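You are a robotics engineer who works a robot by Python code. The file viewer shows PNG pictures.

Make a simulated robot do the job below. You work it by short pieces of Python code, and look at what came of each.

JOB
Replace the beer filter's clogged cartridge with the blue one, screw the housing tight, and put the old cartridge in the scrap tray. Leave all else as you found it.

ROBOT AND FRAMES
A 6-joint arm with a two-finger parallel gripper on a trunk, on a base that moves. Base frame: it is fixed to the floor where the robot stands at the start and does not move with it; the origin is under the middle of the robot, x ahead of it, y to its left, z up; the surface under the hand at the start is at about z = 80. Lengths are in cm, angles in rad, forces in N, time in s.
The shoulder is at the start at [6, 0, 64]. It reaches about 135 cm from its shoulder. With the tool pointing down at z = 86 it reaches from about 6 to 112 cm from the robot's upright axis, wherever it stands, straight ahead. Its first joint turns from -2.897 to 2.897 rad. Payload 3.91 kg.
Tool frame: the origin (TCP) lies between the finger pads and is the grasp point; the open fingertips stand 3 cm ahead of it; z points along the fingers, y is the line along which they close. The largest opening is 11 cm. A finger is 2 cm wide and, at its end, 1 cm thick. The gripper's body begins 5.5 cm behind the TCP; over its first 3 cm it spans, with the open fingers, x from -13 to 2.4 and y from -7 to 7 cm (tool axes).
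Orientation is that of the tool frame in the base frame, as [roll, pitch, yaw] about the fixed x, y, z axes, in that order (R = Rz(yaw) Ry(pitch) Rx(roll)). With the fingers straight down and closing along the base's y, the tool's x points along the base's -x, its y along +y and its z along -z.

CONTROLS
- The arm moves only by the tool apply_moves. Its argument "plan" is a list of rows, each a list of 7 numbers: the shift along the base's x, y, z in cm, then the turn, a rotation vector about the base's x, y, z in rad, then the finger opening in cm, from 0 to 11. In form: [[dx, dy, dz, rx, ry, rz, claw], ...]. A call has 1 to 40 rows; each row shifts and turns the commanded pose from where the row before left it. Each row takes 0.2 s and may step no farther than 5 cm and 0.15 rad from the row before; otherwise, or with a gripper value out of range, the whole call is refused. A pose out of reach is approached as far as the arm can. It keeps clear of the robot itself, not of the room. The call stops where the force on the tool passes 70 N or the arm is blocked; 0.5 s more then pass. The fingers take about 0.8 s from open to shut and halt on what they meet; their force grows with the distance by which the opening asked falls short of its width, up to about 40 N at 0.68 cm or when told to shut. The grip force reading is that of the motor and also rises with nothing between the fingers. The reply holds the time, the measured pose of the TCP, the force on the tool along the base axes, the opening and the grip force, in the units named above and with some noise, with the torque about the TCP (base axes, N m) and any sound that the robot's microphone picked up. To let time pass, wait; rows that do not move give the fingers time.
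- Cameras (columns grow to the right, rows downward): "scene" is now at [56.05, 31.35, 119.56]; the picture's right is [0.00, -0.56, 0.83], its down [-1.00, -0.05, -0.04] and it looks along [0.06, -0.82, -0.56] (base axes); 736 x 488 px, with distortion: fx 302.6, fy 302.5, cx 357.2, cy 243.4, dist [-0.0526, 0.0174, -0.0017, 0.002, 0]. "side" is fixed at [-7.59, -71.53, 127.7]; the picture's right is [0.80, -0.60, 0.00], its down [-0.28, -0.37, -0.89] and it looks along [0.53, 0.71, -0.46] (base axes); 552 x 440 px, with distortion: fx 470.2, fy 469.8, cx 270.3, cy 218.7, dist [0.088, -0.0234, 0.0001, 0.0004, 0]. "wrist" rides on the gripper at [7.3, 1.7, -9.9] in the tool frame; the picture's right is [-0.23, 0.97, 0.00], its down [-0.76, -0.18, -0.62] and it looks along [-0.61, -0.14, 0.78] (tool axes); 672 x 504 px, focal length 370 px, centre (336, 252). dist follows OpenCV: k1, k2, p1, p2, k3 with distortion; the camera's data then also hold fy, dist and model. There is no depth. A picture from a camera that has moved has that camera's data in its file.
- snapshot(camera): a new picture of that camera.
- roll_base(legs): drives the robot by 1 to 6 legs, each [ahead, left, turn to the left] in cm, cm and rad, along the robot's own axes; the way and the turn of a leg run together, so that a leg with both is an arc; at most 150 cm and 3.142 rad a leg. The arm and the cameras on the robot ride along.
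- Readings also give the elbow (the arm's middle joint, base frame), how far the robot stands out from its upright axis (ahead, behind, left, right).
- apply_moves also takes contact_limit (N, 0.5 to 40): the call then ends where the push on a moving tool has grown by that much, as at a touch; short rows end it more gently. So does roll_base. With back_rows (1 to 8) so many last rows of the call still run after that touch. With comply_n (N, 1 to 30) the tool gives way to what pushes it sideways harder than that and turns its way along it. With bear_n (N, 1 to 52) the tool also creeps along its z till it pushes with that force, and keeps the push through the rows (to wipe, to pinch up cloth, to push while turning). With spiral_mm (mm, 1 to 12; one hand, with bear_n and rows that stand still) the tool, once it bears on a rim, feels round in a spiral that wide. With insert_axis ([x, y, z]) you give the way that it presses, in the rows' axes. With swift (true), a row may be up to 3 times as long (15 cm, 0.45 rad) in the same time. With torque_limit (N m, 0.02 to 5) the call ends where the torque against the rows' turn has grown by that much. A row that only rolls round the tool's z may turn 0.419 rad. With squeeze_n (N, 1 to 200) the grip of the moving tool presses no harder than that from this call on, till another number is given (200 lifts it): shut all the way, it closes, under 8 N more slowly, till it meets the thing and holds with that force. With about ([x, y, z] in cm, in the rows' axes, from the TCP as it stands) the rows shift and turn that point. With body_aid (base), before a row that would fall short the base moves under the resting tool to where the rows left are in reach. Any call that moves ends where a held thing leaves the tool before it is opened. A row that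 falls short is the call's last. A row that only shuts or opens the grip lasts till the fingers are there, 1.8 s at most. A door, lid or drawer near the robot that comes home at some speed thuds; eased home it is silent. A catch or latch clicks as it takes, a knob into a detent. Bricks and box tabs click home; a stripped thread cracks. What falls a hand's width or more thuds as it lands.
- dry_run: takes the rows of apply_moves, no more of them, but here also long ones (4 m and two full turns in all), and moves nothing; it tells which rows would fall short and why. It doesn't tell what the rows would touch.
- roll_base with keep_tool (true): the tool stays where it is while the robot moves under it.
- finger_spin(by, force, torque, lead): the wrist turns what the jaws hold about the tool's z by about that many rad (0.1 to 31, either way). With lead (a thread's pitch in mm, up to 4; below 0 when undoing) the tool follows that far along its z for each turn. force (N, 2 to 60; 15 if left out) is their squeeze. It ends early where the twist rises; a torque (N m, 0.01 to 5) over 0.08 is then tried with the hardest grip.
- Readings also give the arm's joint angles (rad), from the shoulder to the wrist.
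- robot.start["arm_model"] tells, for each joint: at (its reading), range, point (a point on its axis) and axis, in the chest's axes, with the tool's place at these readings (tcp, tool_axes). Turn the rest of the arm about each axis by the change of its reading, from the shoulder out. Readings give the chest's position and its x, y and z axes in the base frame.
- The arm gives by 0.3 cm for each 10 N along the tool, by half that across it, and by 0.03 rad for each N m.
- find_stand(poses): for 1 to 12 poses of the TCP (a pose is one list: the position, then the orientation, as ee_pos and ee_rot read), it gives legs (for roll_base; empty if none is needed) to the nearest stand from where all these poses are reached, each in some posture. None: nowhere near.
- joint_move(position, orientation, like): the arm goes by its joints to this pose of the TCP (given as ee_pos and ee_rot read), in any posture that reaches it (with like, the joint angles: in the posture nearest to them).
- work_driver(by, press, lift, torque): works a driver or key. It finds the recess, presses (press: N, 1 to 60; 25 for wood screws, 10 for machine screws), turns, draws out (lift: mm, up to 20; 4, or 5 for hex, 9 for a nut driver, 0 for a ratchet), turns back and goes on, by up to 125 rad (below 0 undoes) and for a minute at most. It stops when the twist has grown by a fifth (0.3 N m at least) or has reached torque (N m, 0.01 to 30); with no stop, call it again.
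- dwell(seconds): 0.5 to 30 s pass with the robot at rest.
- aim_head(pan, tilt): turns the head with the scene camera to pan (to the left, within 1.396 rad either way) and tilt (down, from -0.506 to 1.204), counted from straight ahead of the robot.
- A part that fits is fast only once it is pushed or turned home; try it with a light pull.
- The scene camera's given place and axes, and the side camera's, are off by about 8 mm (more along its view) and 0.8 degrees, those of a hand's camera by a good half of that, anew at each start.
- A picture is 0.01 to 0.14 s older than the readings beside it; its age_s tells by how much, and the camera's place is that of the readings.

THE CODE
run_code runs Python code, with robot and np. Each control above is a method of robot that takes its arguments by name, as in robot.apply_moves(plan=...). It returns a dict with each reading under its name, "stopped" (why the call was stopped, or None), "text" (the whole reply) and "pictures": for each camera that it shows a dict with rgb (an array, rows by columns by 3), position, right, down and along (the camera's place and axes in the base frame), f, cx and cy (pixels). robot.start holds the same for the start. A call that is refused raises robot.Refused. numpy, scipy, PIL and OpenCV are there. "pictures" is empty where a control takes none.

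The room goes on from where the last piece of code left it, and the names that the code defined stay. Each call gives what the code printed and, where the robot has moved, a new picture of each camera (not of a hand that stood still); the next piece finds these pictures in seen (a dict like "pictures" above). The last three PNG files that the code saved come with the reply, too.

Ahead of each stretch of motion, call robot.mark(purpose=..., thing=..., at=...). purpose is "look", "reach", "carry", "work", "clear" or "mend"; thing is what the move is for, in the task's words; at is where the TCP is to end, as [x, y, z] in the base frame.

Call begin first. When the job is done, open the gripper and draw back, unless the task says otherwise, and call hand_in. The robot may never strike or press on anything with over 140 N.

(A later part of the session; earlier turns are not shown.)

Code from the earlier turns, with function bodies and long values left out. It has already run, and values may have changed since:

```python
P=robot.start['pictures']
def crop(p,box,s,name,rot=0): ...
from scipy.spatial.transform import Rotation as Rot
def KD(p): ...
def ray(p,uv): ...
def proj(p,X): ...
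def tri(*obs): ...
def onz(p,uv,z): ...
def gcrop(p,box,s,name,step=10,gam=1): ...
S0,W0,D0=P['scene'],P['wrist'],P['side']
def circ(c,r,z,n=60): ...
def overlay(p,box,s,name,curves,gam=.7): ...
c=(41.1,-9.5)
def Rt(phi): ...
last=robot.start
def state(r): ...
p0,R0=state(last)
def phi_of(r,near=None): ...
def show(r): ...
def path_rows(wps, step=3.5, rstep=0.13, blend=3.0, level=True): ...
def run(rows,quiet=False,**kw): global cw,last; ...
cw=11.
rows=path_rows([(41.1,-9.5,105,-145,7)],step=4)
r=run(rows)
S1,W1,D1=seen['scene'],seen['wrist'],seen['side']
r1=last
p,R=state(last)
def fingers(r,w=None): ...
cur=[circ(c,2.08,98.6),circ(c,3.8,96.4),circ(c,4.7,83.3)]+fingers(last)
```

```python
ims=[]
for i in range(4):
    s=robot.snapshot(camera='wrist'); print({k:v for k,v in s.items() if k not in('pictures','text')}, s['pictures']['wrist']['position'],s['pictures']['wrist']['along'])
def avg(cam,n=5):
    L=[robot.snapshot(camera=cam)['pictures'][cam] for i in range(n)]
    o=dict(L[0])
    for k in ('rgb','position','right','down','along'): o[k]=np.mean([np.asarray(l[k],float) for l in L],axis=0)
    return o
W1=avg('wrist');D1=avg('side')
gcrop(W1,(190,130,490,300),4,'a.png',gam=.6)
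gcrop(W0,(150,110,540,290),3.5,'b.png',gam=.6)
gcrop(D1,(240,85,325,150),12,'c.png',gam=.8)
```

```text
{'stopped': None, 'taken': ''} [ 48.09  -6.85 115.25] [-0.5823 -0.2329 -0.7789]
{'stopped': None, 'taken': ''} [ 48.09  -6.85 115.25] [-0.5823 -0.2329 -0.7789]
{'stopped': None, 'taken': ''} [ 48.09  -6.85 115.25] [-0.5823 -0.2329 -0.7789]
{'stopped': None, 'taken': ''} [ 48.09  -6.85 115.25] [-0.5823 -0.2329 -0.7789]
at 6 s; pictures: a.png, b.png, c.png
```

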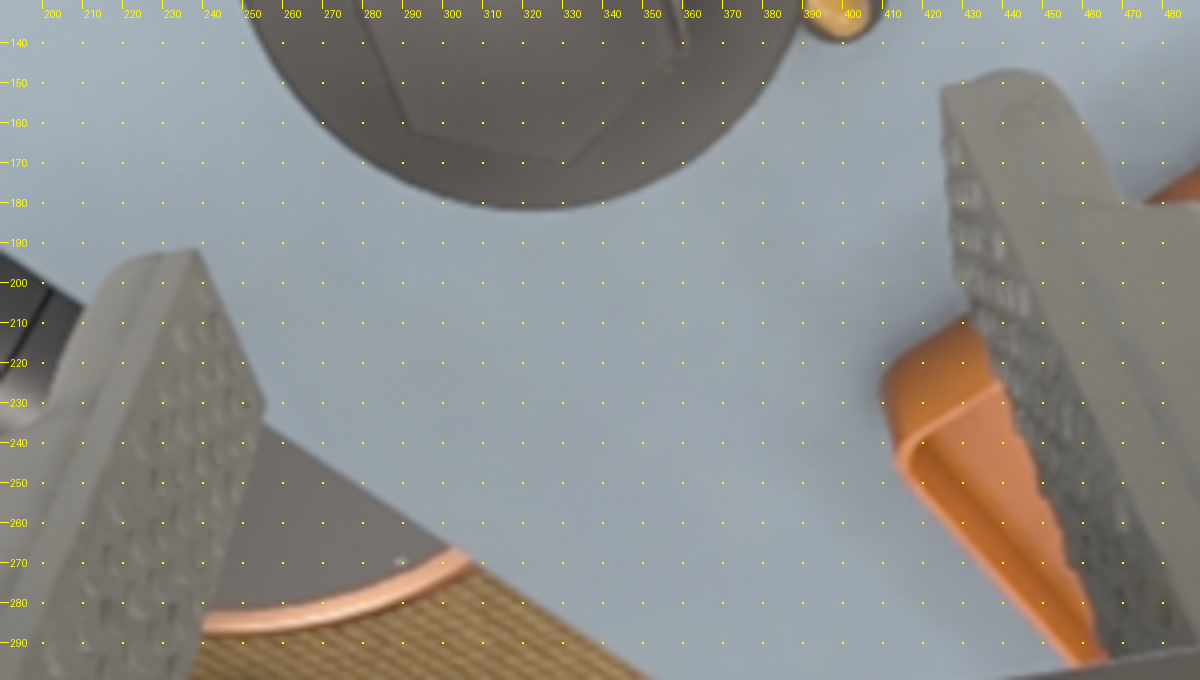

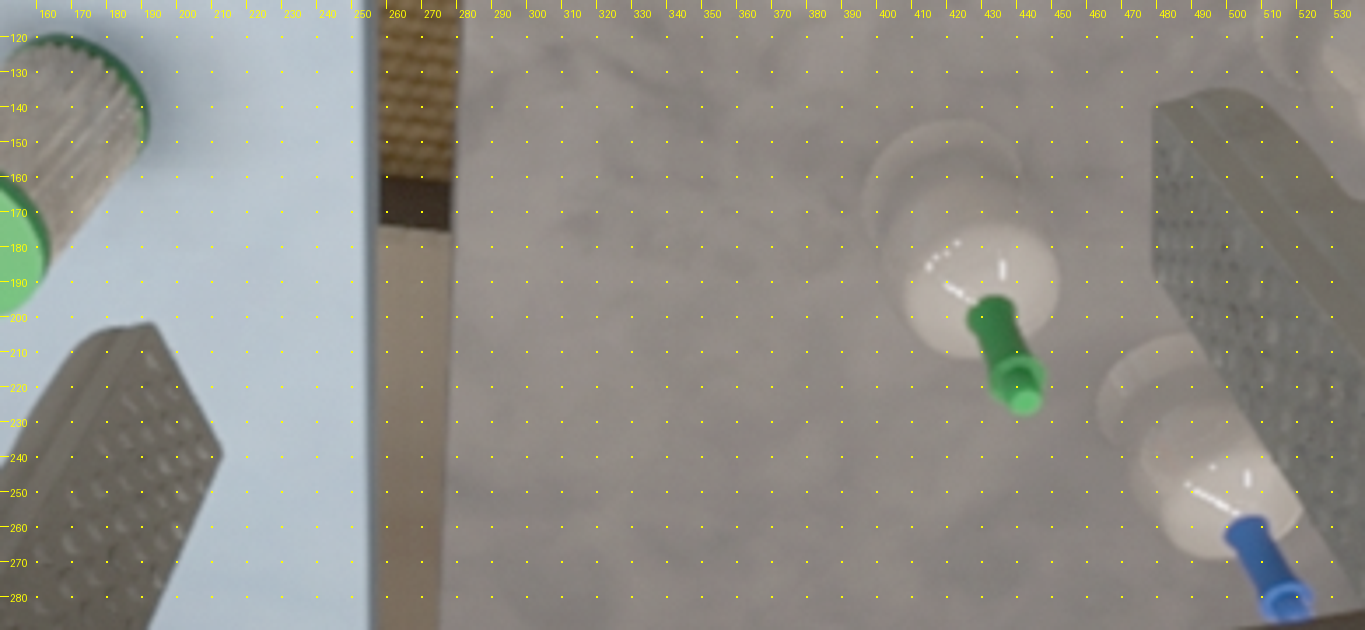

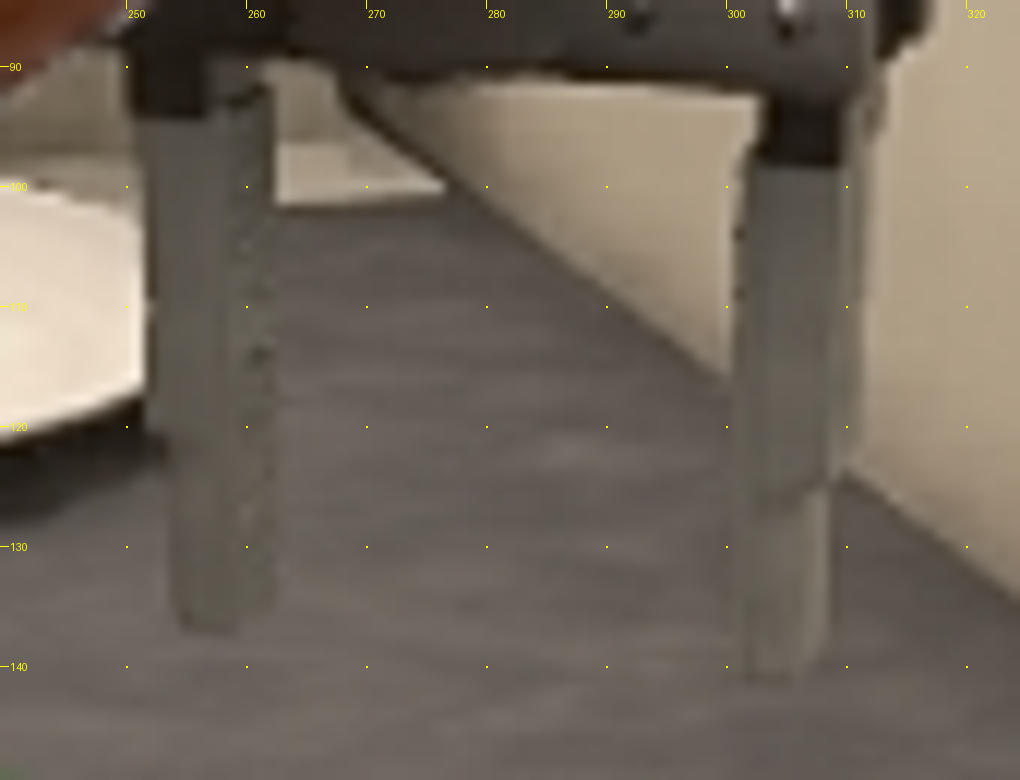

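```python
from scipy.optimize import least_squares
def adj(p,e):
    o=dict(p);A=np.array([p['right'],p['down'],p['along']]).T
    B=A@Rot.from_rotvec(e[3:6]).as_matrix()
    o['position']=p['position']+A@e[:3];o['right'],o['down'],o['along']=B.T
    return o
r0=robot.start
def tp(r,X,d=0):
    p,R=state(r);return p+d+R.apply(X)
def hexv(cx,cy,z,rad,a,ks): return np.array([[cx+rad*np.cos(a+k*np.pi/3),cy+rad*np.sin(a+k*np.pi/3),z] for k in ks])
hw=np.array([(303.2,91.6),(347.2,102.3),(358.5,143.5),(331.3,170.8),(292.3,162.3),(275.6,124)])
print([onz(W1,u,98.6) for u in hw])
def res(x):
    es,ew,ed=x[:6],x[6:12],x[12:18];cx,cy,zt,rad,a,zl,zb=x[18:25];g=x[25:28];b=x[28:30];d0,d1=x[30:33],x[33:36];ft,dw=x[36:38];ba,br,pr,zp=x[38:42]
    s0,w0,w1,d=adj(S0,es),adj(W0,ew),adj(W1,ew),adj(D0,ed)
    o=[es[:3]/.5,es[3:]/.009,ew[:3]/.3,ew[3:]/.005,ed[:3]/.5,ed[3:]/.009,d0/.1,d1/.1,[(ft-3)/.15,dw/.2]]
    A=lambda cam,X,uv,s:o.append((proj(cam,X)-np.array(uv)).ravel()/s)
    h=(7.1+dw)/2
    A(w1,tp(r1,[[1,-h,ft],[-1,-h,ft],[1,h,ft],[-1,h,ft]],d1),[(238.5,191.5),(256,231),(424.5,151),(427.5,198)],1)
    A(d,tp(r1,[[-1,-h,ft],[1,-h,ft],[-1,h,ft]],d1),[(259,137.5),(262.5,134.5),(301,141)],.6)
    h=(11+dw)/2
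    A(w0,tp(r0,[[1,-h,ft],[-1,-h,ft],[1,h,ft],[-1,h,ft]],d0),[(193.5,201.5),(213.3,239.5),(479,139),(478.5,187)],1)
    A(d,tp(r0,[[1,h,ft],[-1,h,ft]],d0),[(151,55.3),(159.3,54.3)],.6)
    A(w1,hexv(cx,cy,zt,rad,a,[0,-1,-2,-3,-4,-5]),hw,.8)
    A(w1,hexv(cx,cy,zl,rad,a,[0,-1]),[(306,76),(347.5,86)],.8)
    A(d,hexv(cx,cy,zt,rad,a,[2,3,4]),[(268.4,160.7),(276.3,163.3),(287.6,162.3)],.5)
    A(d,hexv(cx,cy,zl,rad,a,[2,3,4]),[(268.4,172),(276.5,175),(287.8,173.8)],.5)
    A(s0,hexv(cx,cy,zt,rad,a,[0,1,2]),[(391,351.5),(389.8,365),(393,378)],.7)
    A(s0,g,[(177,344)],.7);A(w0,g,[(135.5,179)],.7);A(d,g,[(232.7,152.5)],.5)
    B=[*b,g[2]];A(s0,B,[(293.6,144.6)],.5);A(d,B,[(345.3,148.3)],.5)
    u=np.array([np.cos(ba),np.sin(ba),0]);C=np.array([cx,cy,zb])
    A(s0,[C+br*u,C-br*u],[(315.4,315.2),(300.7,378.2)],.6);A(d,[C+br*u,C-br*u],[(305.8,239.5),(251.4,248.2)],.5)
    v=np.array([-u[1],u[0],0]);C=np.array([cx,cy,zp])
    A(s0,C+pr*v,[(268.3,336.7)],.6);A(d,C-pr*v,[(294.8,270.7)],.5);A(w1,C-pr*v,[(400.5,127.8)],.8)
    return np.concatenate(o)
x0=np.r_[np.zeros(18),41.5,-9,98.6,2.08,.62,96.4,81,48.8,18.4,90.3,71.5,3.8,np.zeros(6),3,0,-.35,5.6,9,80.5]
sol=least_squares(res,x0);x=sol.x
sd=np.sqrt(np.diag(np.linalg.inv(sol.jac.T@sol.jac)))
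np.set_printoptions(precision=3,suppress=True,linewidth=150)
print(sol.cost,len(sol.fun));print(x[:18].reshape(3,6));print(x[18:]);print(sd[18:]);print(np.degrees(x[22]));print(sol.fun.round(1))
ES,EW,ED=x[:6],x[6:12],x[12:18]
```

```text
[array([43.29, -7.23, 98.6 ]), array([43.59, -9.15, 98.6 ]), array([ 42.07, -10.37,  98.6 ]), array([40.3, -9.7, 98.6]), array([40.01, -7.79, 98.6 ]), array([41.5 , -6.53, 98.6 ])]
35.40754941946251 110
[[-0.849  0.108 -0.302  0.006  0.004  0.016]
 [ 0.102  0.088 -0.117 -0.002 -0.005  0.001]
 [-0.543  0.302  0.263  0.003  0.003  0.007]]
[41.516 -8.561 98.043  2.043  0.674 95.775 80.521 49.005 18.785 90.206 72.014  4.342  0.024  0.001  0.083  0.169  0.063 -0.062  2.952  0.274 -0.359
  5.587  9.411 80.238]
[0.059 0.064 0.156 0.019 0.007 0.164 0.208 0.095 0.106 0.184 0.174 0.155 0.062 0.063 0.077 0.059 0.065 0.077 0.131 0.067 0.006 0.057 0.098 0.212]
38.58953631689298
[-1.7  0.2 -0.6  0.7  0.4  1.8  0.3  0.3 -0.4 -0.5 -0.9  0.2 -1.1  0.6  0.5  0.3  0.3  0.8  0.2  0.   0.8  1.7  0.6 -0.6 -0.3  1.4 -0.2  0.1  0.3
  0.3 -0.4  0.7  0.8 -0.5 -0.2 -0.   0.1 -0.5 -1.2  0.7 -0.6 -0.4  0.9  0.  -0.3  0.   0.1 -0.   1.  -0.2 -0.4  0.4  0.2 -1.2  0.7 -1.1  0.8 -0.7
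 -0.7  0.2 -1.4  0.2 -0.2 -0.2  0.9  1.6 -0.8  1.6 -0.2 -0.5  0.7 -0.1  0.3 -0.4 -0.   0.7  0.2  0.6 -0.4  0.5  0.6  1.8 -0.8  3.6  0.9 -2.8 -0.1
 -0.5 -0.3 -0.1 -0.7 -0.5 -0.5  0.3  0.7 -0.3 -0.2 -1.1  0.4 -0.5 -0.3  0.1  0.  -0.2 -0.2 -0.7  0.2 -0.4 -0.  -0.2]
at 6 s; pictures: none, as the robot has not moved
```

```python
robot.mark(purpose='reach',thing='filter housing',at=[41.5,-8.55,99.15])
r=run(path_rows([(41.42,-8.58,102,-142,6),(41.42,-8.58,99.2,-142,5.2)],step=2))
W2=avg('wrist',3);D2=avg('side',3);r2=r
cx,cy,zt,rad,a,zl=x[18:24]
cur=[hexv(cx,cy,zt,rad,a,range(7)),circ((cx,cy),3.8,zl)]+fingers(last)
overlay(adj(W2,EW),(180,30,500,330),3.5,'a.png',cur,gam=.6)
overlay(adj(D2,ED),(235,110,325,200),9,'b.png',cur)
p,R=state(last);print(R.inv().apply(W2['position']-p))
```

```text
t 7.2 pos [41.25 -8.7  99.09] phi -142.2 tilt [-0.002 -0.003] F [0.2, 1.0, -0.4] M [-0.01, 0.04, -0.01] w 5.11 g 0.0 stop None
   > joints allow a turn about the tool's z of: [0.698, -5.236]
[ 7.44   1.764 -9.866]
at 7 s; pictures: scene, wrist, side, a.png, b.png
```

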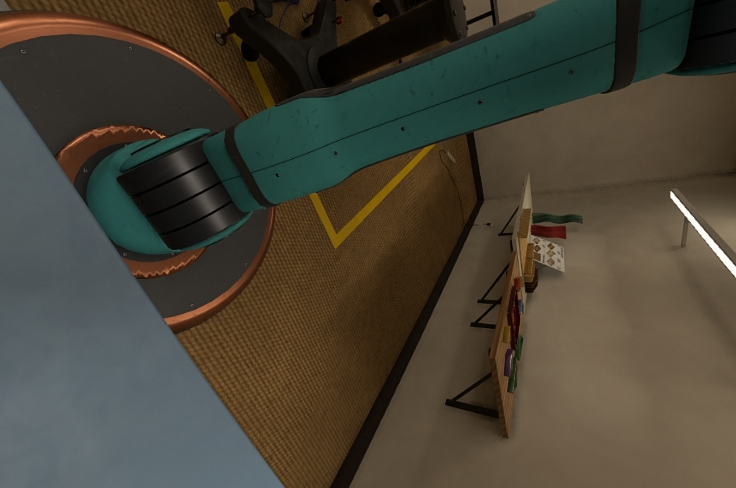

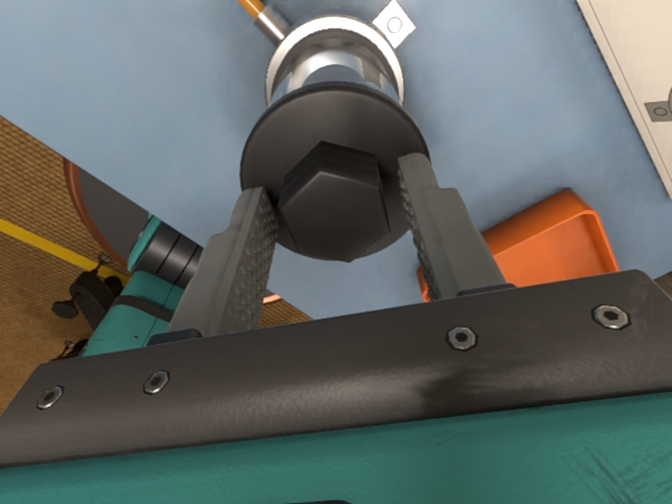

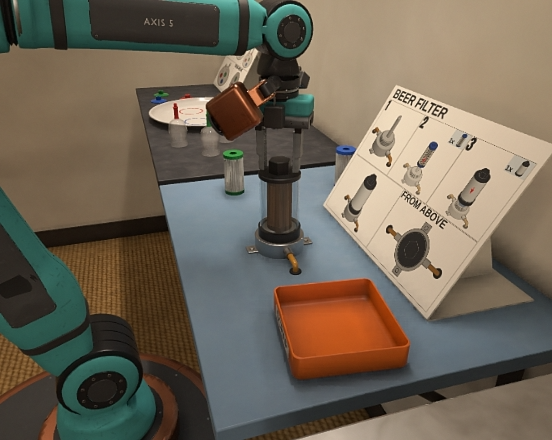

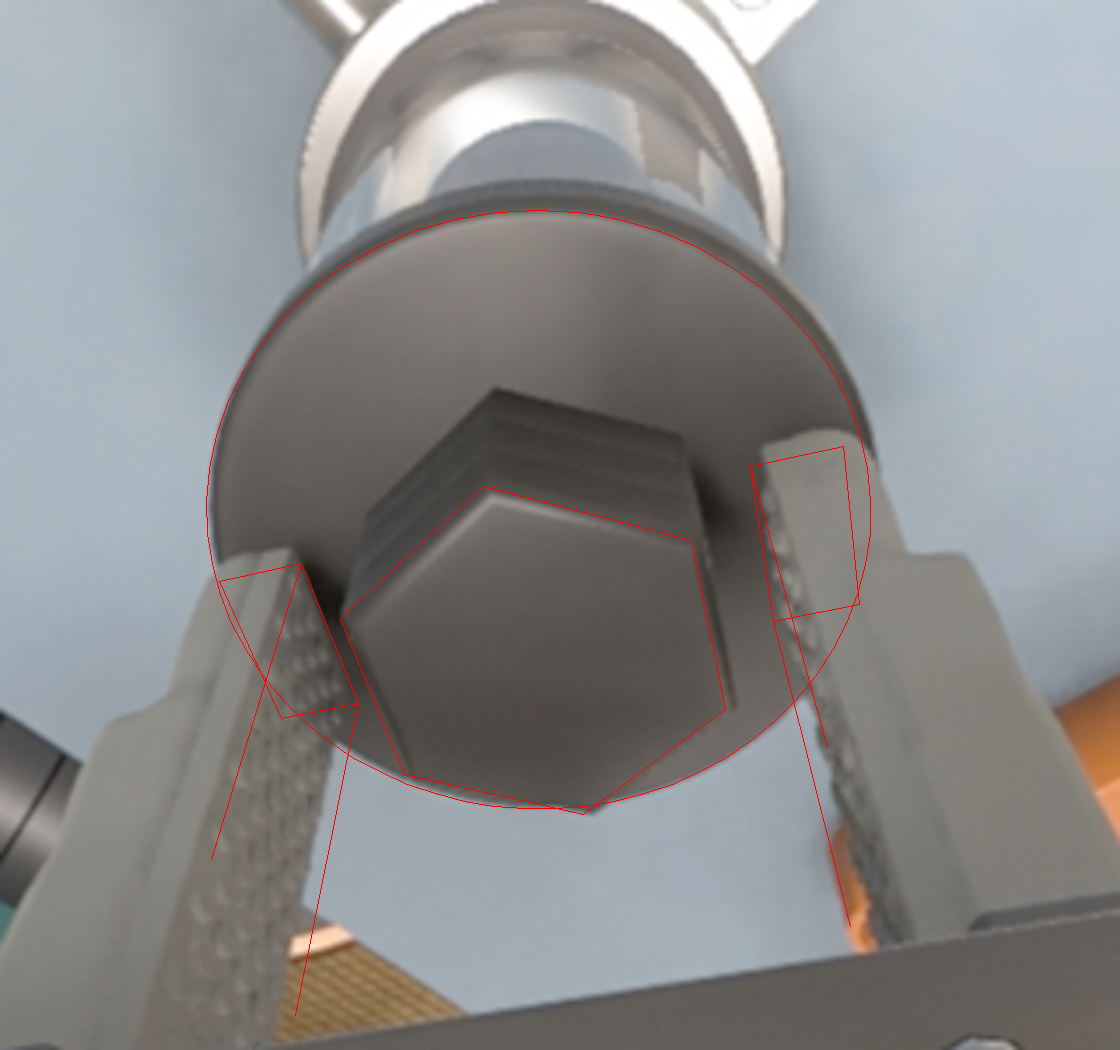

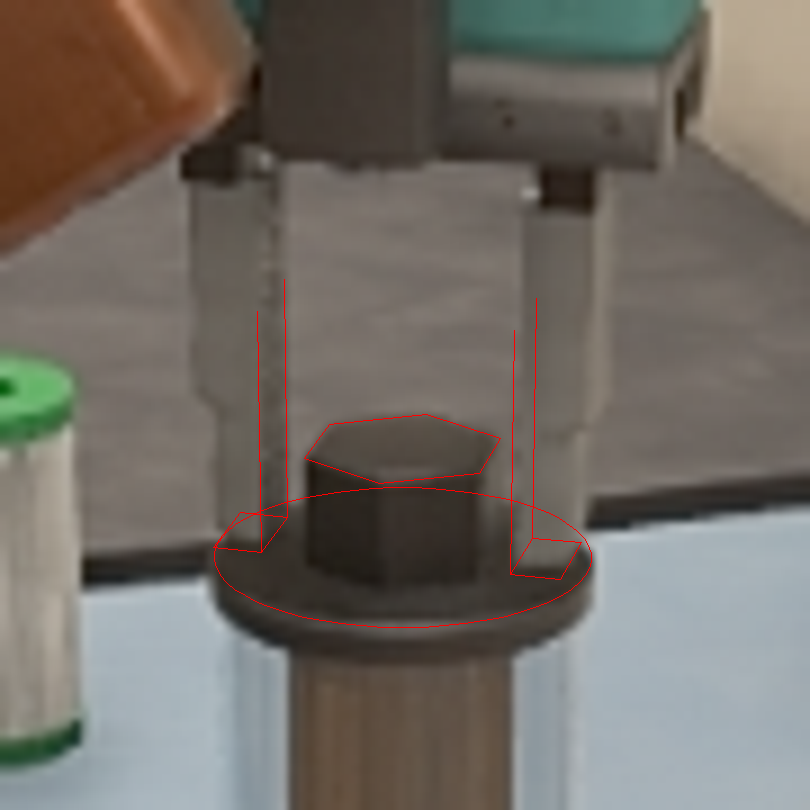

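```python
def ctcp(W,r):
    p,R=state(r);return W['position']-R.apply([7.3,1.74,-9.9])
print(ctcp(W2,r2))
r=run([[0.13,0.03,0,0,0,0,4.4],[0,0,0,0,0,0,0],[0,0,0,0,0,0,0],[0,0,0,0,0,0,0]])
W3=avg('wrist',3);r3=r;print(ctcp(W3,r3))
```

```text
[41.376 -8.633 99.057]
t 8.1 pos [41.29 -8.73 99.11] phi -142.4 tilt [-0.004 -0.001] F [-1.2, -3.4, 3.2] M [-0.02, 0.0, 0.01] w 4.02 g 39.6 stop None
   > mean force: [-2.32, -2.42, 1.92]
   > joints allow a turn about the tool's z of: [0.698, -5.236]
[41.401 -8.655 99.071]
at 8 s; pictures: scene, wrist, side
```

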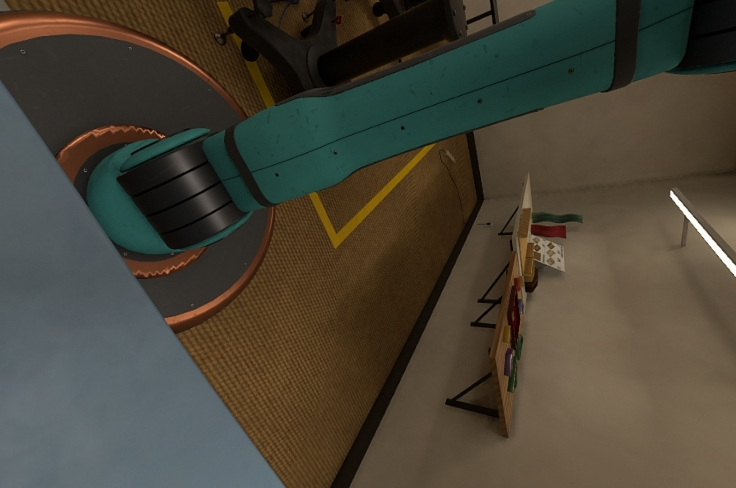

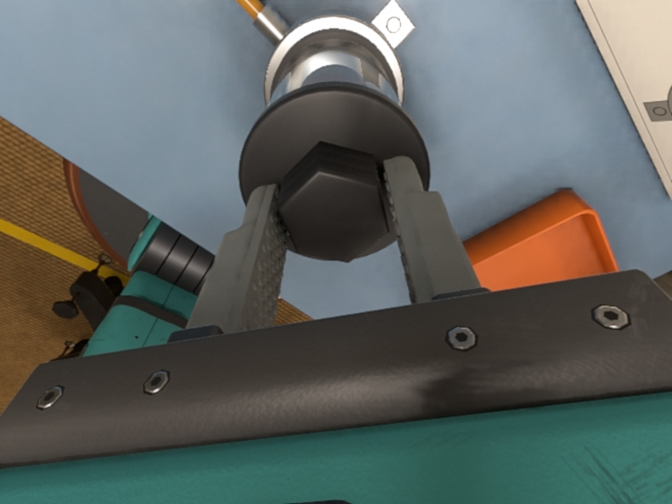

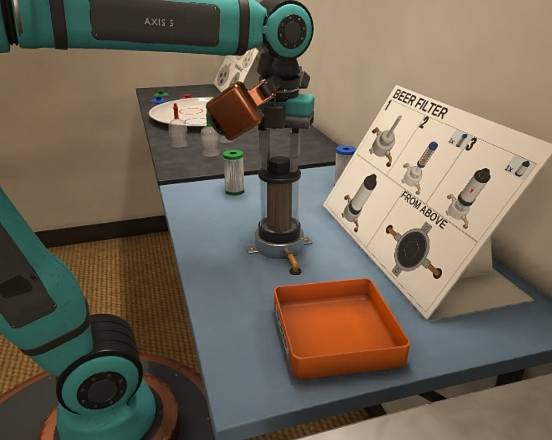

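```python
gcrop(W3,(220,110,460,290),5,'a.png',gam=.55)
gcrop(avg('side',4),(245,125,315,195),12,'b.png',gam=.6)
print(last['text'])
```

```text
clock: 8.1
ee_pos: [41.29, -8.73, 99.11]
ee_rot: [3.138, 0.001, 0.657]
ft_force: [-1.2, -3.4, 3.2]
mean force: [-2.32, -2.42, 1.92]
moment: [-0.02, 0.0, 0.01]
width: 4.02
grasp_force: 39.6
joint angles: [0.241, -0.398, 0.0, 2.065, -0.002, 1.47, 2.243]
elbow: [-12.25, 4.48, 120.68]
joints allow a turn about the tool's z of: [0.698, -5.236]
robot x, y, heading: [-0.24, 0.29, 0.001]
stands out: [50.7, 30.5, 30.5, 30.5]
chest position: [6.05, 0.01, 63.95]
chest axes: [[1.0, -0.0001, -0.0009], [0.0001, 1.0, 0.0003], [0.0009, -0.0003, 1.0]]
head pan, tilt: [-0.972, -0.065]
at 8 s; pictures: a.png, b.png
```

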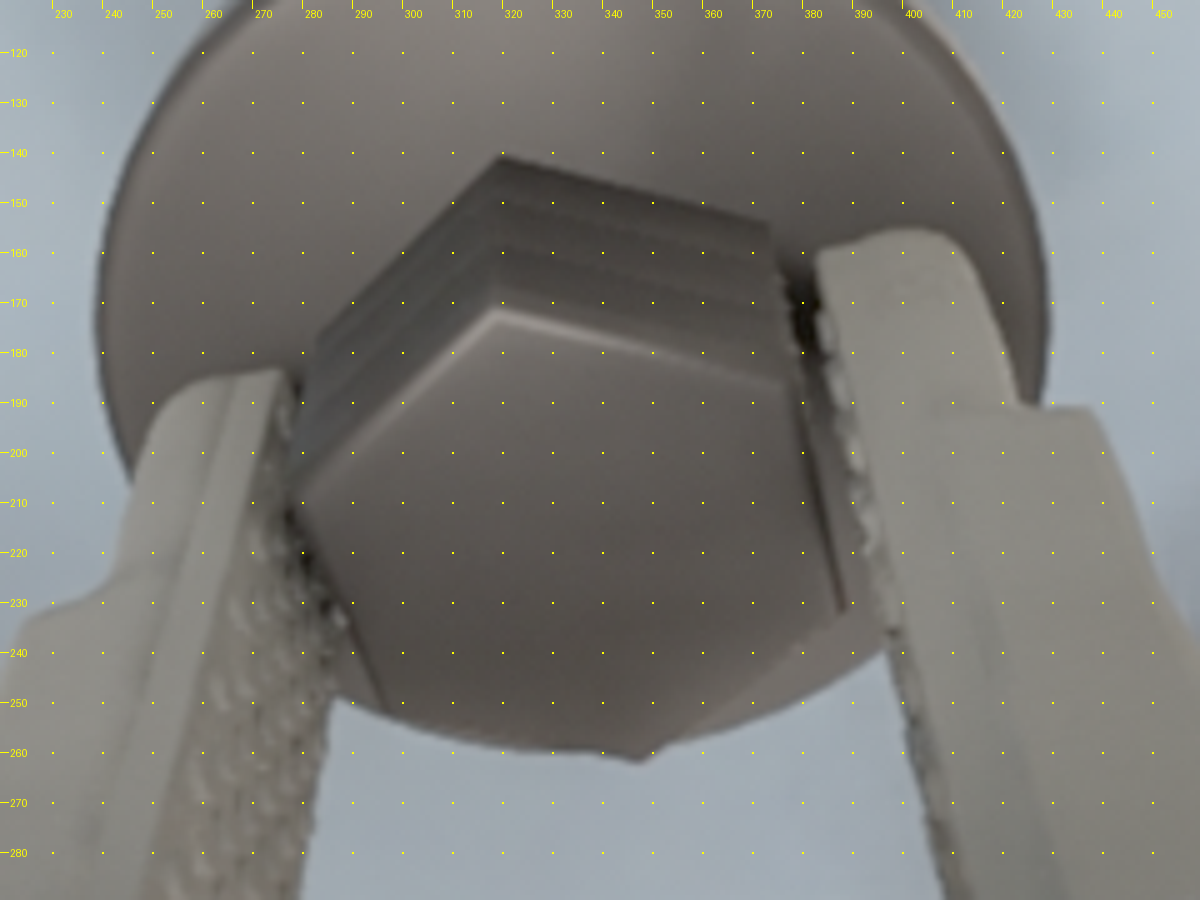

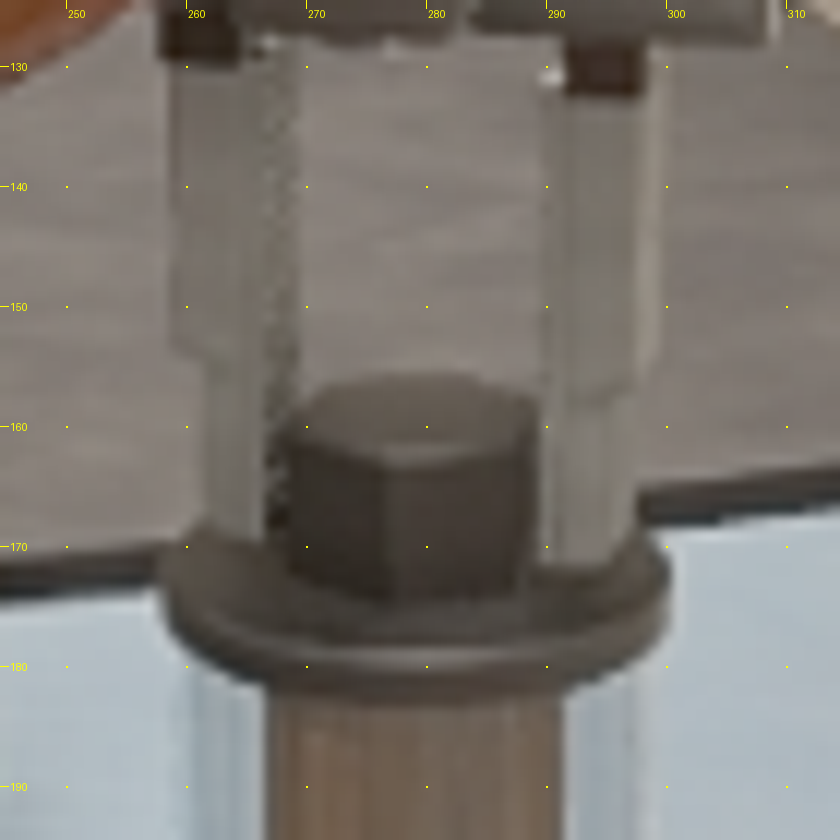

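```python
robot.mark(purpose='work',thing='filter housing',at=[41.4,-8.65,99.3])
def turn_rows(deg,pitch,rate=0.3,w=0,extra=(0,0,0),still=2):
    a=np.radians(deg);n=1
    while True:
        v=np.minimum(1,np.minimum(np.arange(1,n+1),np.arange(n,0,-1))*0.4)
        if v.sum()*rate>=abs(a): break
        n+=1
    v=v/v.sum()
    return [[extra[0]*k,extra[1]*k,(extra[2]+pitch*a/(2*np.pi))*k,0,0,a*k,w] for k in v]+[[0,0,0,0,0,0,w]]*still
r=run(turn_rows(45,0.3,rate=0.12),torque_limit=3)
W4=avg('wrist',3);print(ctcp(W4,r))
gcrop(W4,(220,110,460,290),5,'a.png',gam=.55)
gcrop(avg('side',4),(235,125,325,265),7,'b.png',gam=.6)
```

```text
t 10.4 pos [41.34 -8.72 99.3 ] phi -97.2 tilt [-0.    -0.003] F [-4.2, -4.0, 0.0] M [0.01, -0.05, -0.04] w 4.02 g 40.5 stop None
   > mean force: [-4.99, -4.01, 0.39]
   > joints allow a turn about the tool's z of: [1.396, -4.363]
[41.37  -8.7   99.306]
at 10 s; pictures: scene, wrist, side, a.png, b.png
```

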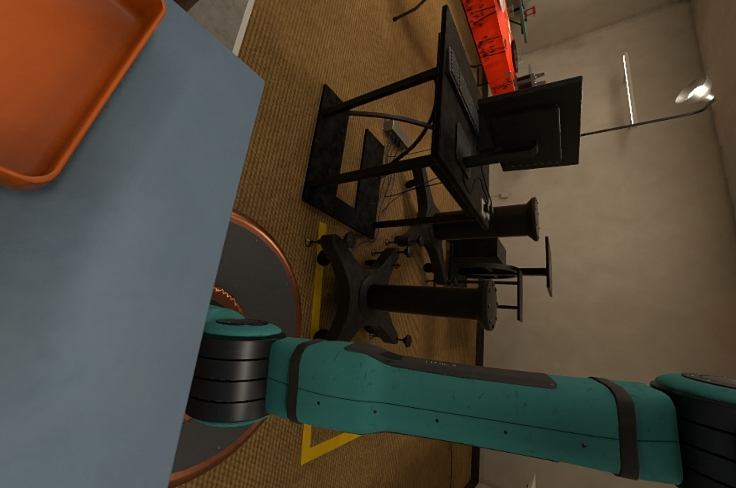

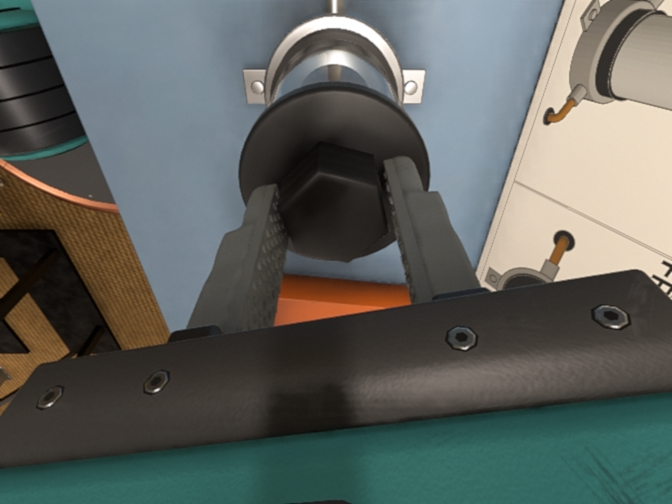

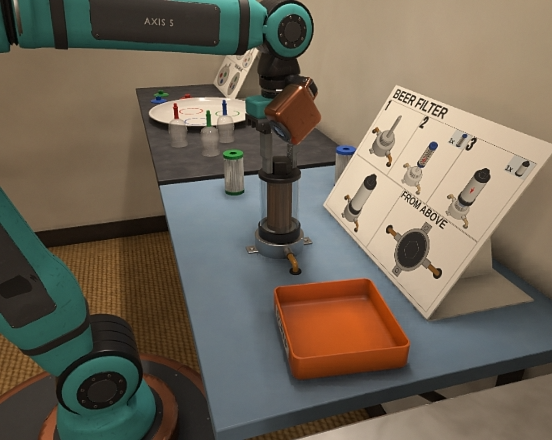

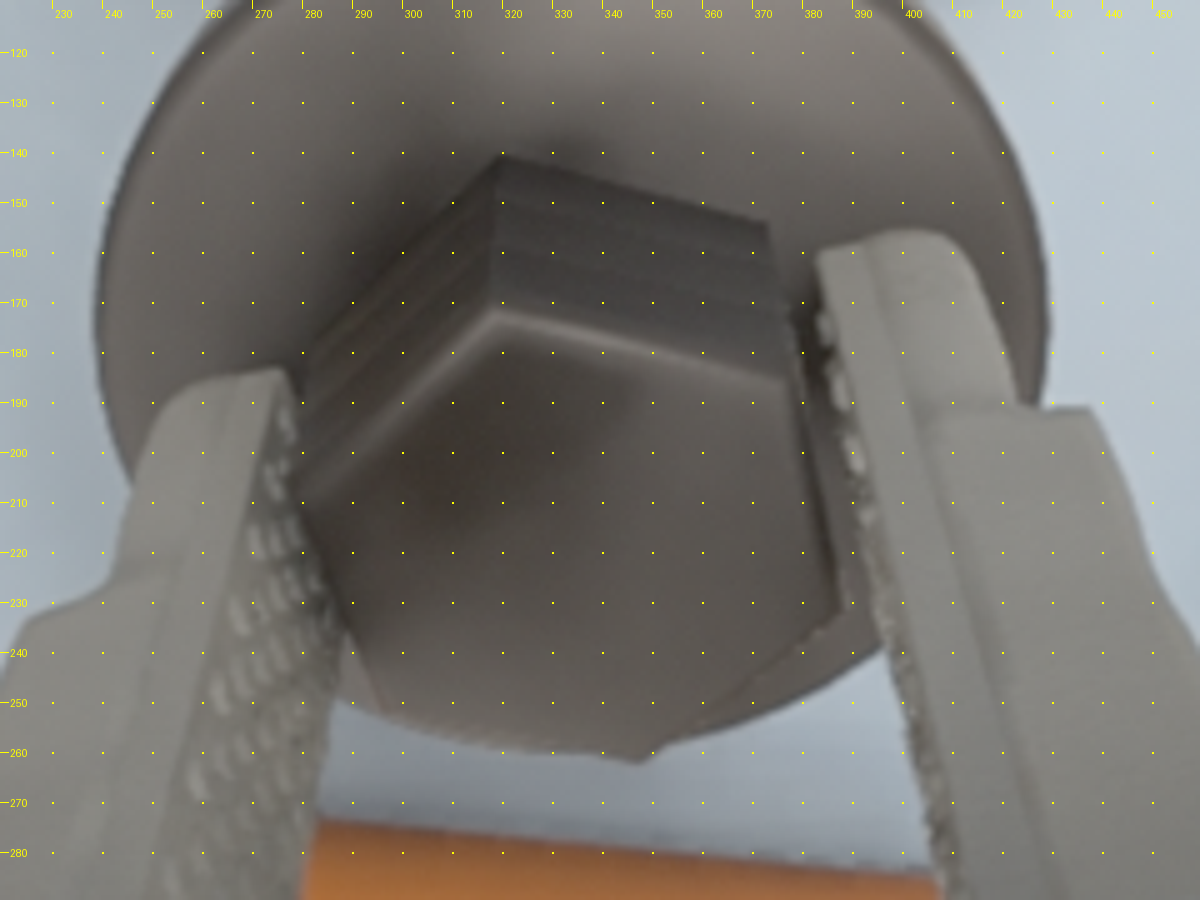

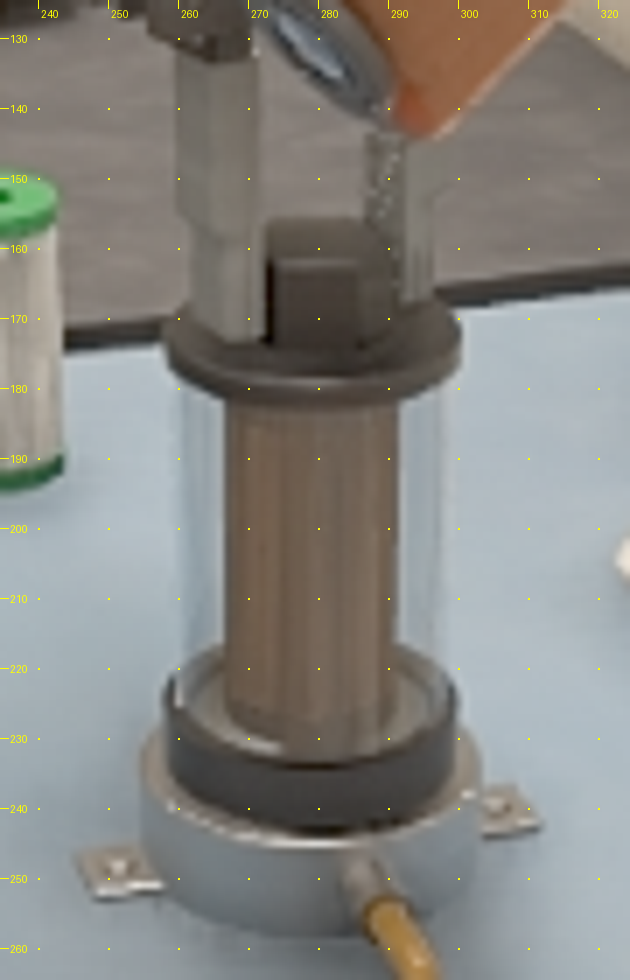

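```python
def mf(r): return np.array(r.get('mean force',r['ft_force']))
r=run(turn_rows(120,0.35,extra=(-.07,-.06,0),still=0))
f=mf(r)
if r['stopped'] is None and np.linalg.norm(f)<20:
    r=run(turn_rows(128,0.35,extra=(f[0]*.01,f[1]*.01,(f[2]+3)*.02)))
W4=avg('wrist',3);print(ctcp(W4,r),r['joint angles'])
gcrop(avg('side',4),(235,125,325,265),7,'b.png',gam=.6)
```

```text
t 12.7 pos [41.35 -8.69 99.43] phi 23.0 tilt [0.003 0.001] F [-2.0, -2.5, 1.9] M [0.01, -0.04, -0.03] w 4.02 g 39.9 stop None
   > joints allow a turn about the tool's z of: [3.665, -2.269]
t 15.2 pos [41.31 -8.75 99.49] phi 150.8 tilt [-0.004  0.001] F [-1.1, -2.5, 0.1] M [-0.03, 0.0, -0.05] w 4.02 g 39.5 stop None
   > mean force: [-0.85, -2.96, -0.15]
   > joints allow a turn about the tool's z of: [5.76, 0.0]
[41.53  -8.654 99.577] [0.241, -0.396, 0.0, 2.058, -0.003, 1.48, -2.873]
at 15 s; pictures: scene, wrist, side, b.png
```

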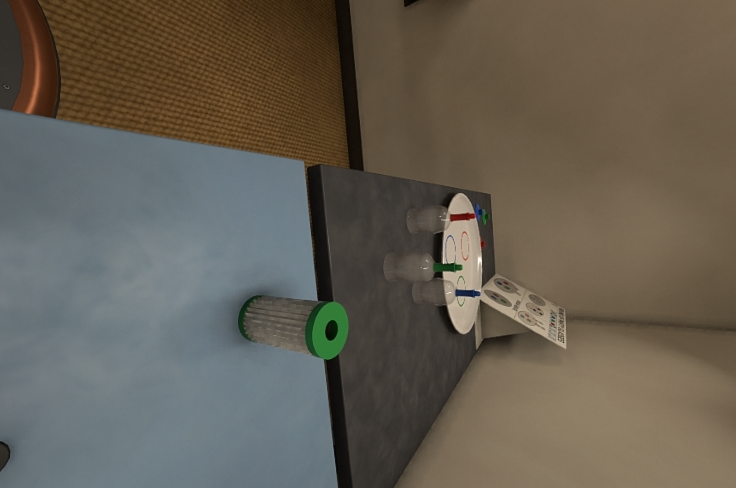

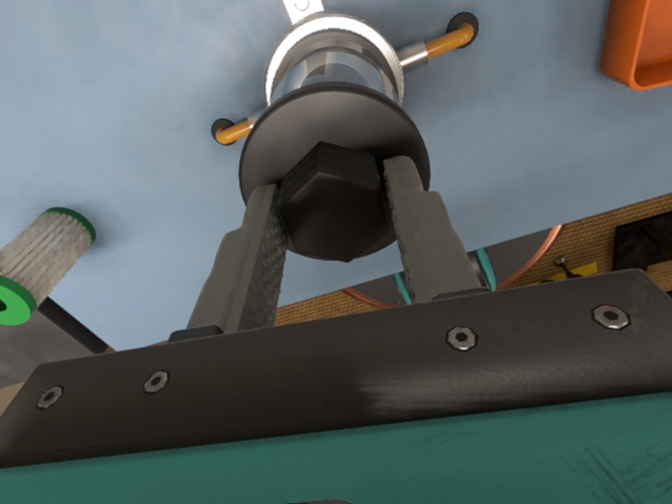

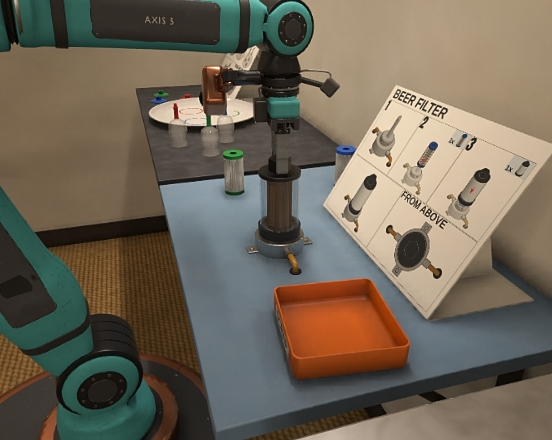

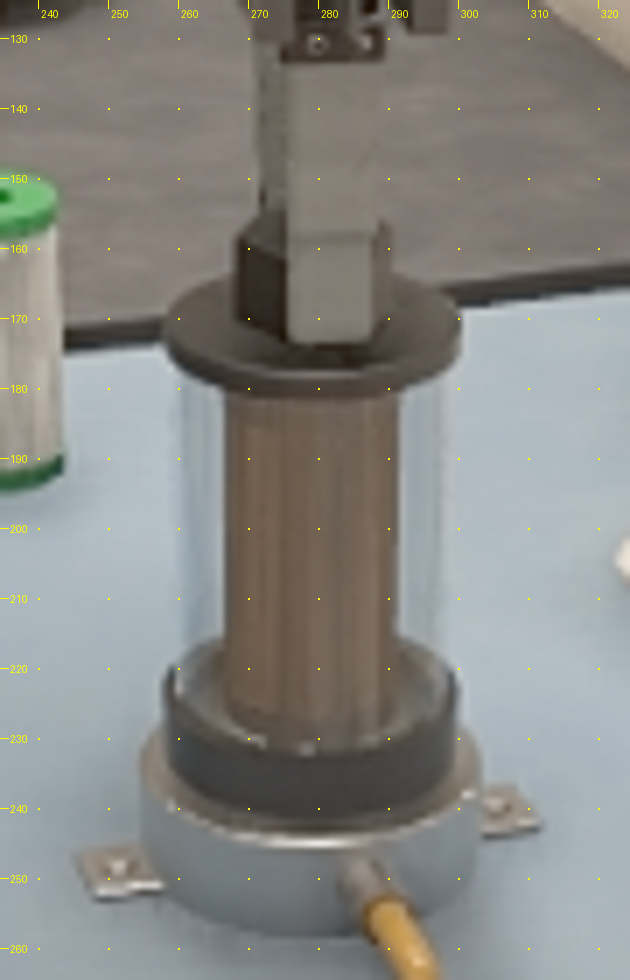

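```python
r=run([[0,0,.15,0,0,0,0],[0,0,.2,0,0,0,0],[0,0,0,0,0,0,0],[0,0,0,0,0,0,0]])
```

```text
t 16.1 pos [41.31 -8.75 99.49] phi 150.9 tilt [-0.003  0.002] F [-1.4, -1.6, -8.6] M [0.02, -0.09, 0.02] w 4.02 g 39.7 stop None
   > mean force: [-1.44, -2.12, -8.0]
   > joints allow a turn about the tool's z of: [5.76, 0.0]
at 16 s; pictures: scene, wrist, side
```

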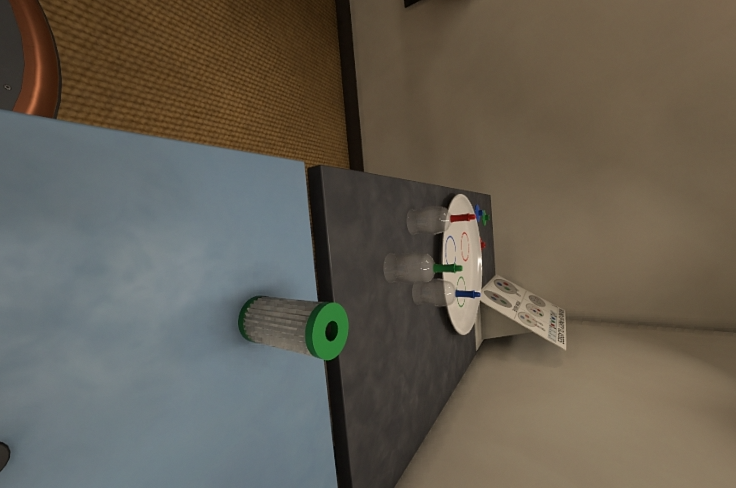

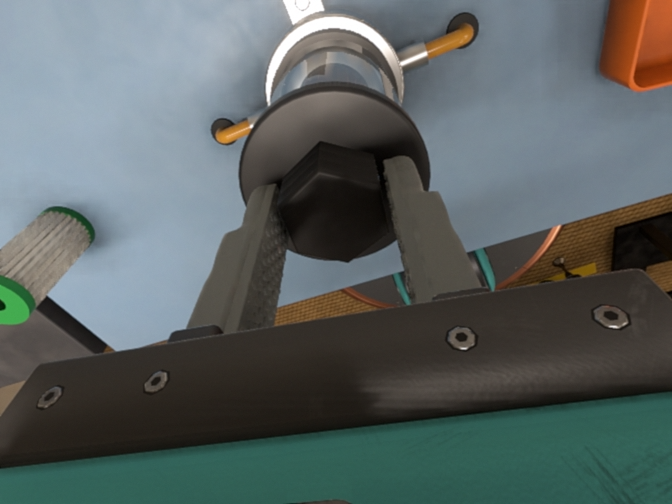

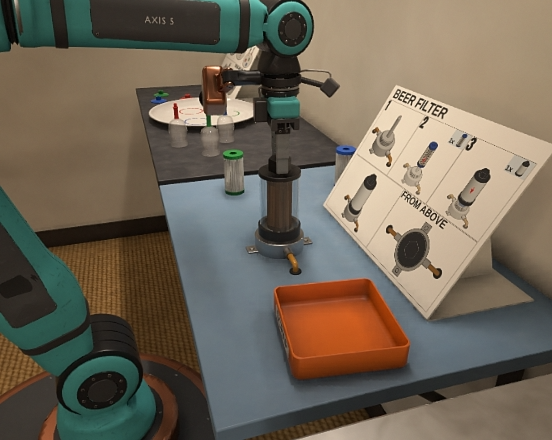

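```python
r=run([[0,0,-.3,0,0,0,0],[0,0,0,0,0,0,5.6]]+turn_rows(-300,0,rate=.4,w=5.6,still=1)+[[0,0,0,0,0,0,0],[0,0,0,0,0,0,0]])
if r['stopped'] is None and 3.3<r['width']<4.3:
    f=mf(r)
    r=run(turn_rows(150,0.42,extra=(0,0,(f[2]+5)*.03),still=0))
    f=mf(r)
    if r['stopped'] is None and np.linalg.norm(f)<20 and f[2]<-3:
        r=run(turn_rows(150,0.42,extra=(0,0,(f[2]+6)*.03)))
W4=avg('wrist',3);print(ctcp(W4,r),r['joint angles'])
gcrop(avg('side',4),(235,125,325,265),7,'b.png',gam=.6)
```

```text
t 21.2 pos [41.48 -8.74 99.66] phi -149.2 tilt [-0.004 -0.004] F [1.3, -1.8, 0.0] M [0.02, -0.05, -0.03] w 4.06 g 40.4 stop None
   > mean force: [-0.02, 0.03, -0.02]
   > joints allow a turn about the tool's z of: [0.524, -5.236]
t 23.9 pos [41.32 -8.8  99.89] phi 1.1 tilt [0.006 0.002] F [-7.4, 0.3, -3.7] M [-0.03, -0.07, 0.01] w 4.06 g 39.8 stop None
   > joints allow a turn about the tool's z of: [3.142, -2.618]
t 26.6 pos [41.39 -8.64 99.97] phi 151.0 tilt [-0.005  0.003] F [-1.4, -1.0, -5.7] M [-0.02, -0.02, -0.01] w 4.06 g 40.3 stop None
   > mean force: [-0.99, -2.32, -5.69]
   > joints allow a turn about the tool's z of: [5.76, 0.0]
[ 41.641  -8.528 100.01 ] [0.239, -0.396, 0.0, 2.049, -0.005, 1.487, -2.875]
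at 27 s; pictures: scene, wrist, side, b.png
```

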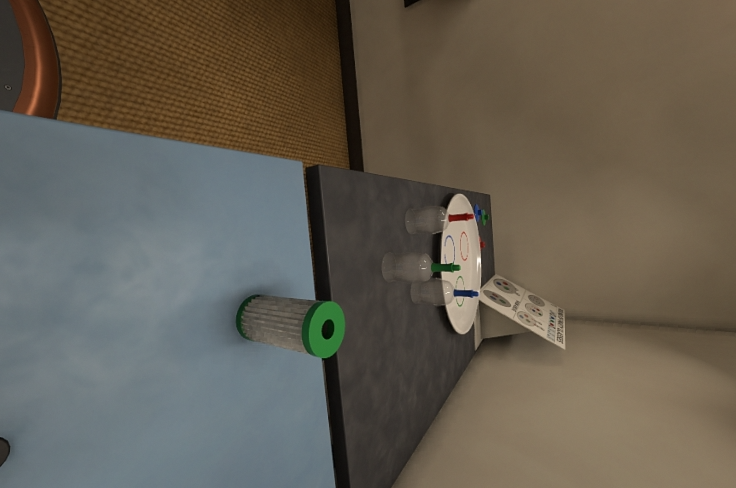

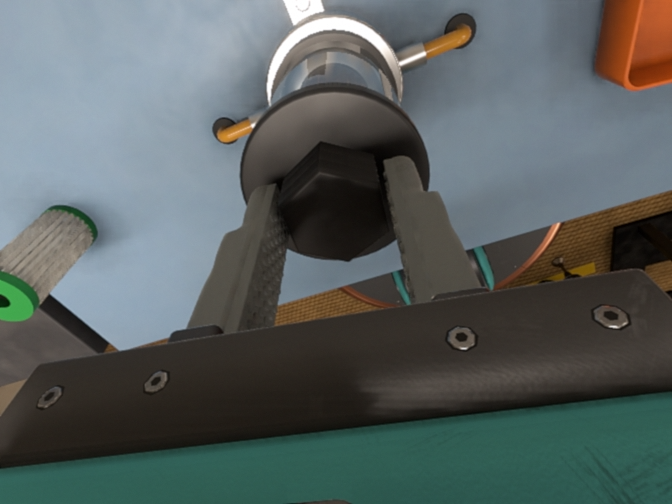

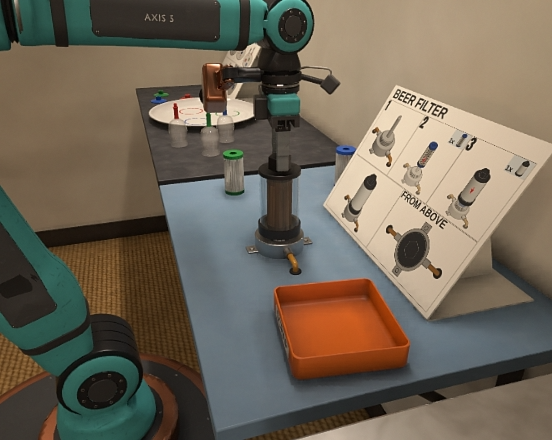

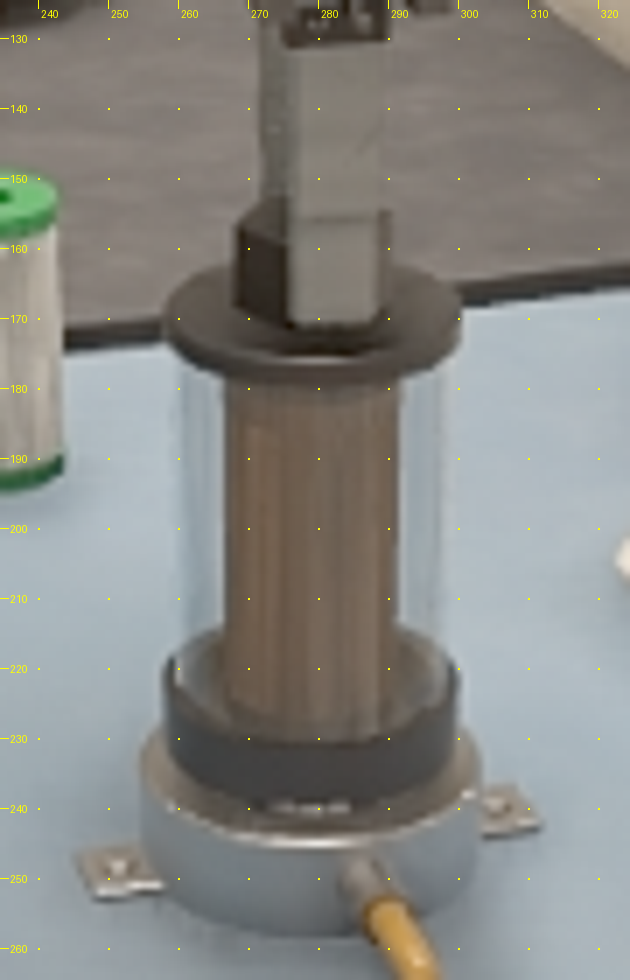

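```python
r=run([[-.05,0,-.2,0,0,0,0],[0,0,0,0,0,0,5.6]]+turn_rows(-300,0,rate=.4,w=5.6,still=1,extra=(-.05,0,-.1))+[[0,0,0,0,0,0,0],[0,0,0,0,0,0,0]])
tot=593
if r['stopped'] is None and 3.3<r['width']<4.3:
    f=mf(r)
    r=run(turn_rows(160,0.4,extra=(0,0,(f[2]+8)*.033),still=0));tot+=160
    f=mf(r)
    if r['stopped'] is None and np.linalg.norm(f)<20 and f[2]<-4.5:
        r=run(turn_rows(140,0.4,extra=(0,0,(f[2]+8)*.03)));tot+=140
W4=avg('wrist',3);print(tot,ctcp(W4,r),r['joint angles'])
gcrop(avg('side',4),(235,125,325,265),7,'b.png',gam=.6)
```

```text
t 31.7 pos [41.33 -8.71 99.7 ] phi -149.3 tilt [-0.004 -0.002] F [0.3, -1.1, 0.8] M [0.01, -0.01, 0.02] w 4.09 g 39.9 stop None
   > mean force: [-0.17, 0.02, -0.19]
   > joints allow a turn about the tool's z of: [0.524, -5.236]
t 34.4 pos [ 41.34  -8.81 100.02] phi 11.1 tilt [0.001 0.002] F [0.4, -3.5, -9.4] M [0.01, -0.06, -0.07] w 4.09 g 39.7 stop None
   > joints allow a turn about the tool's z of: [3.316, -2.443]
t 36.9 pos [ 41.4   -8.82 100.1 ] phi 151.1 tilt [-0.005  0.001] F [0.2, -2.0, -9.5] M [-0.05, -0.04, -0.07] w 4.09 g 39.7 stop None
   > mean force: [-1.09, -2.17, -9.26]
   > joints allow a turn about the tool's z of: [5.76, 0.0]
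893 [ 41.323  -8.71  100.018] [0.241, -0.398, 0.0, 2.047, -0.003, 1.489, -2.878]
at 37 s; pictures: scene, wrist, side, b.png
```

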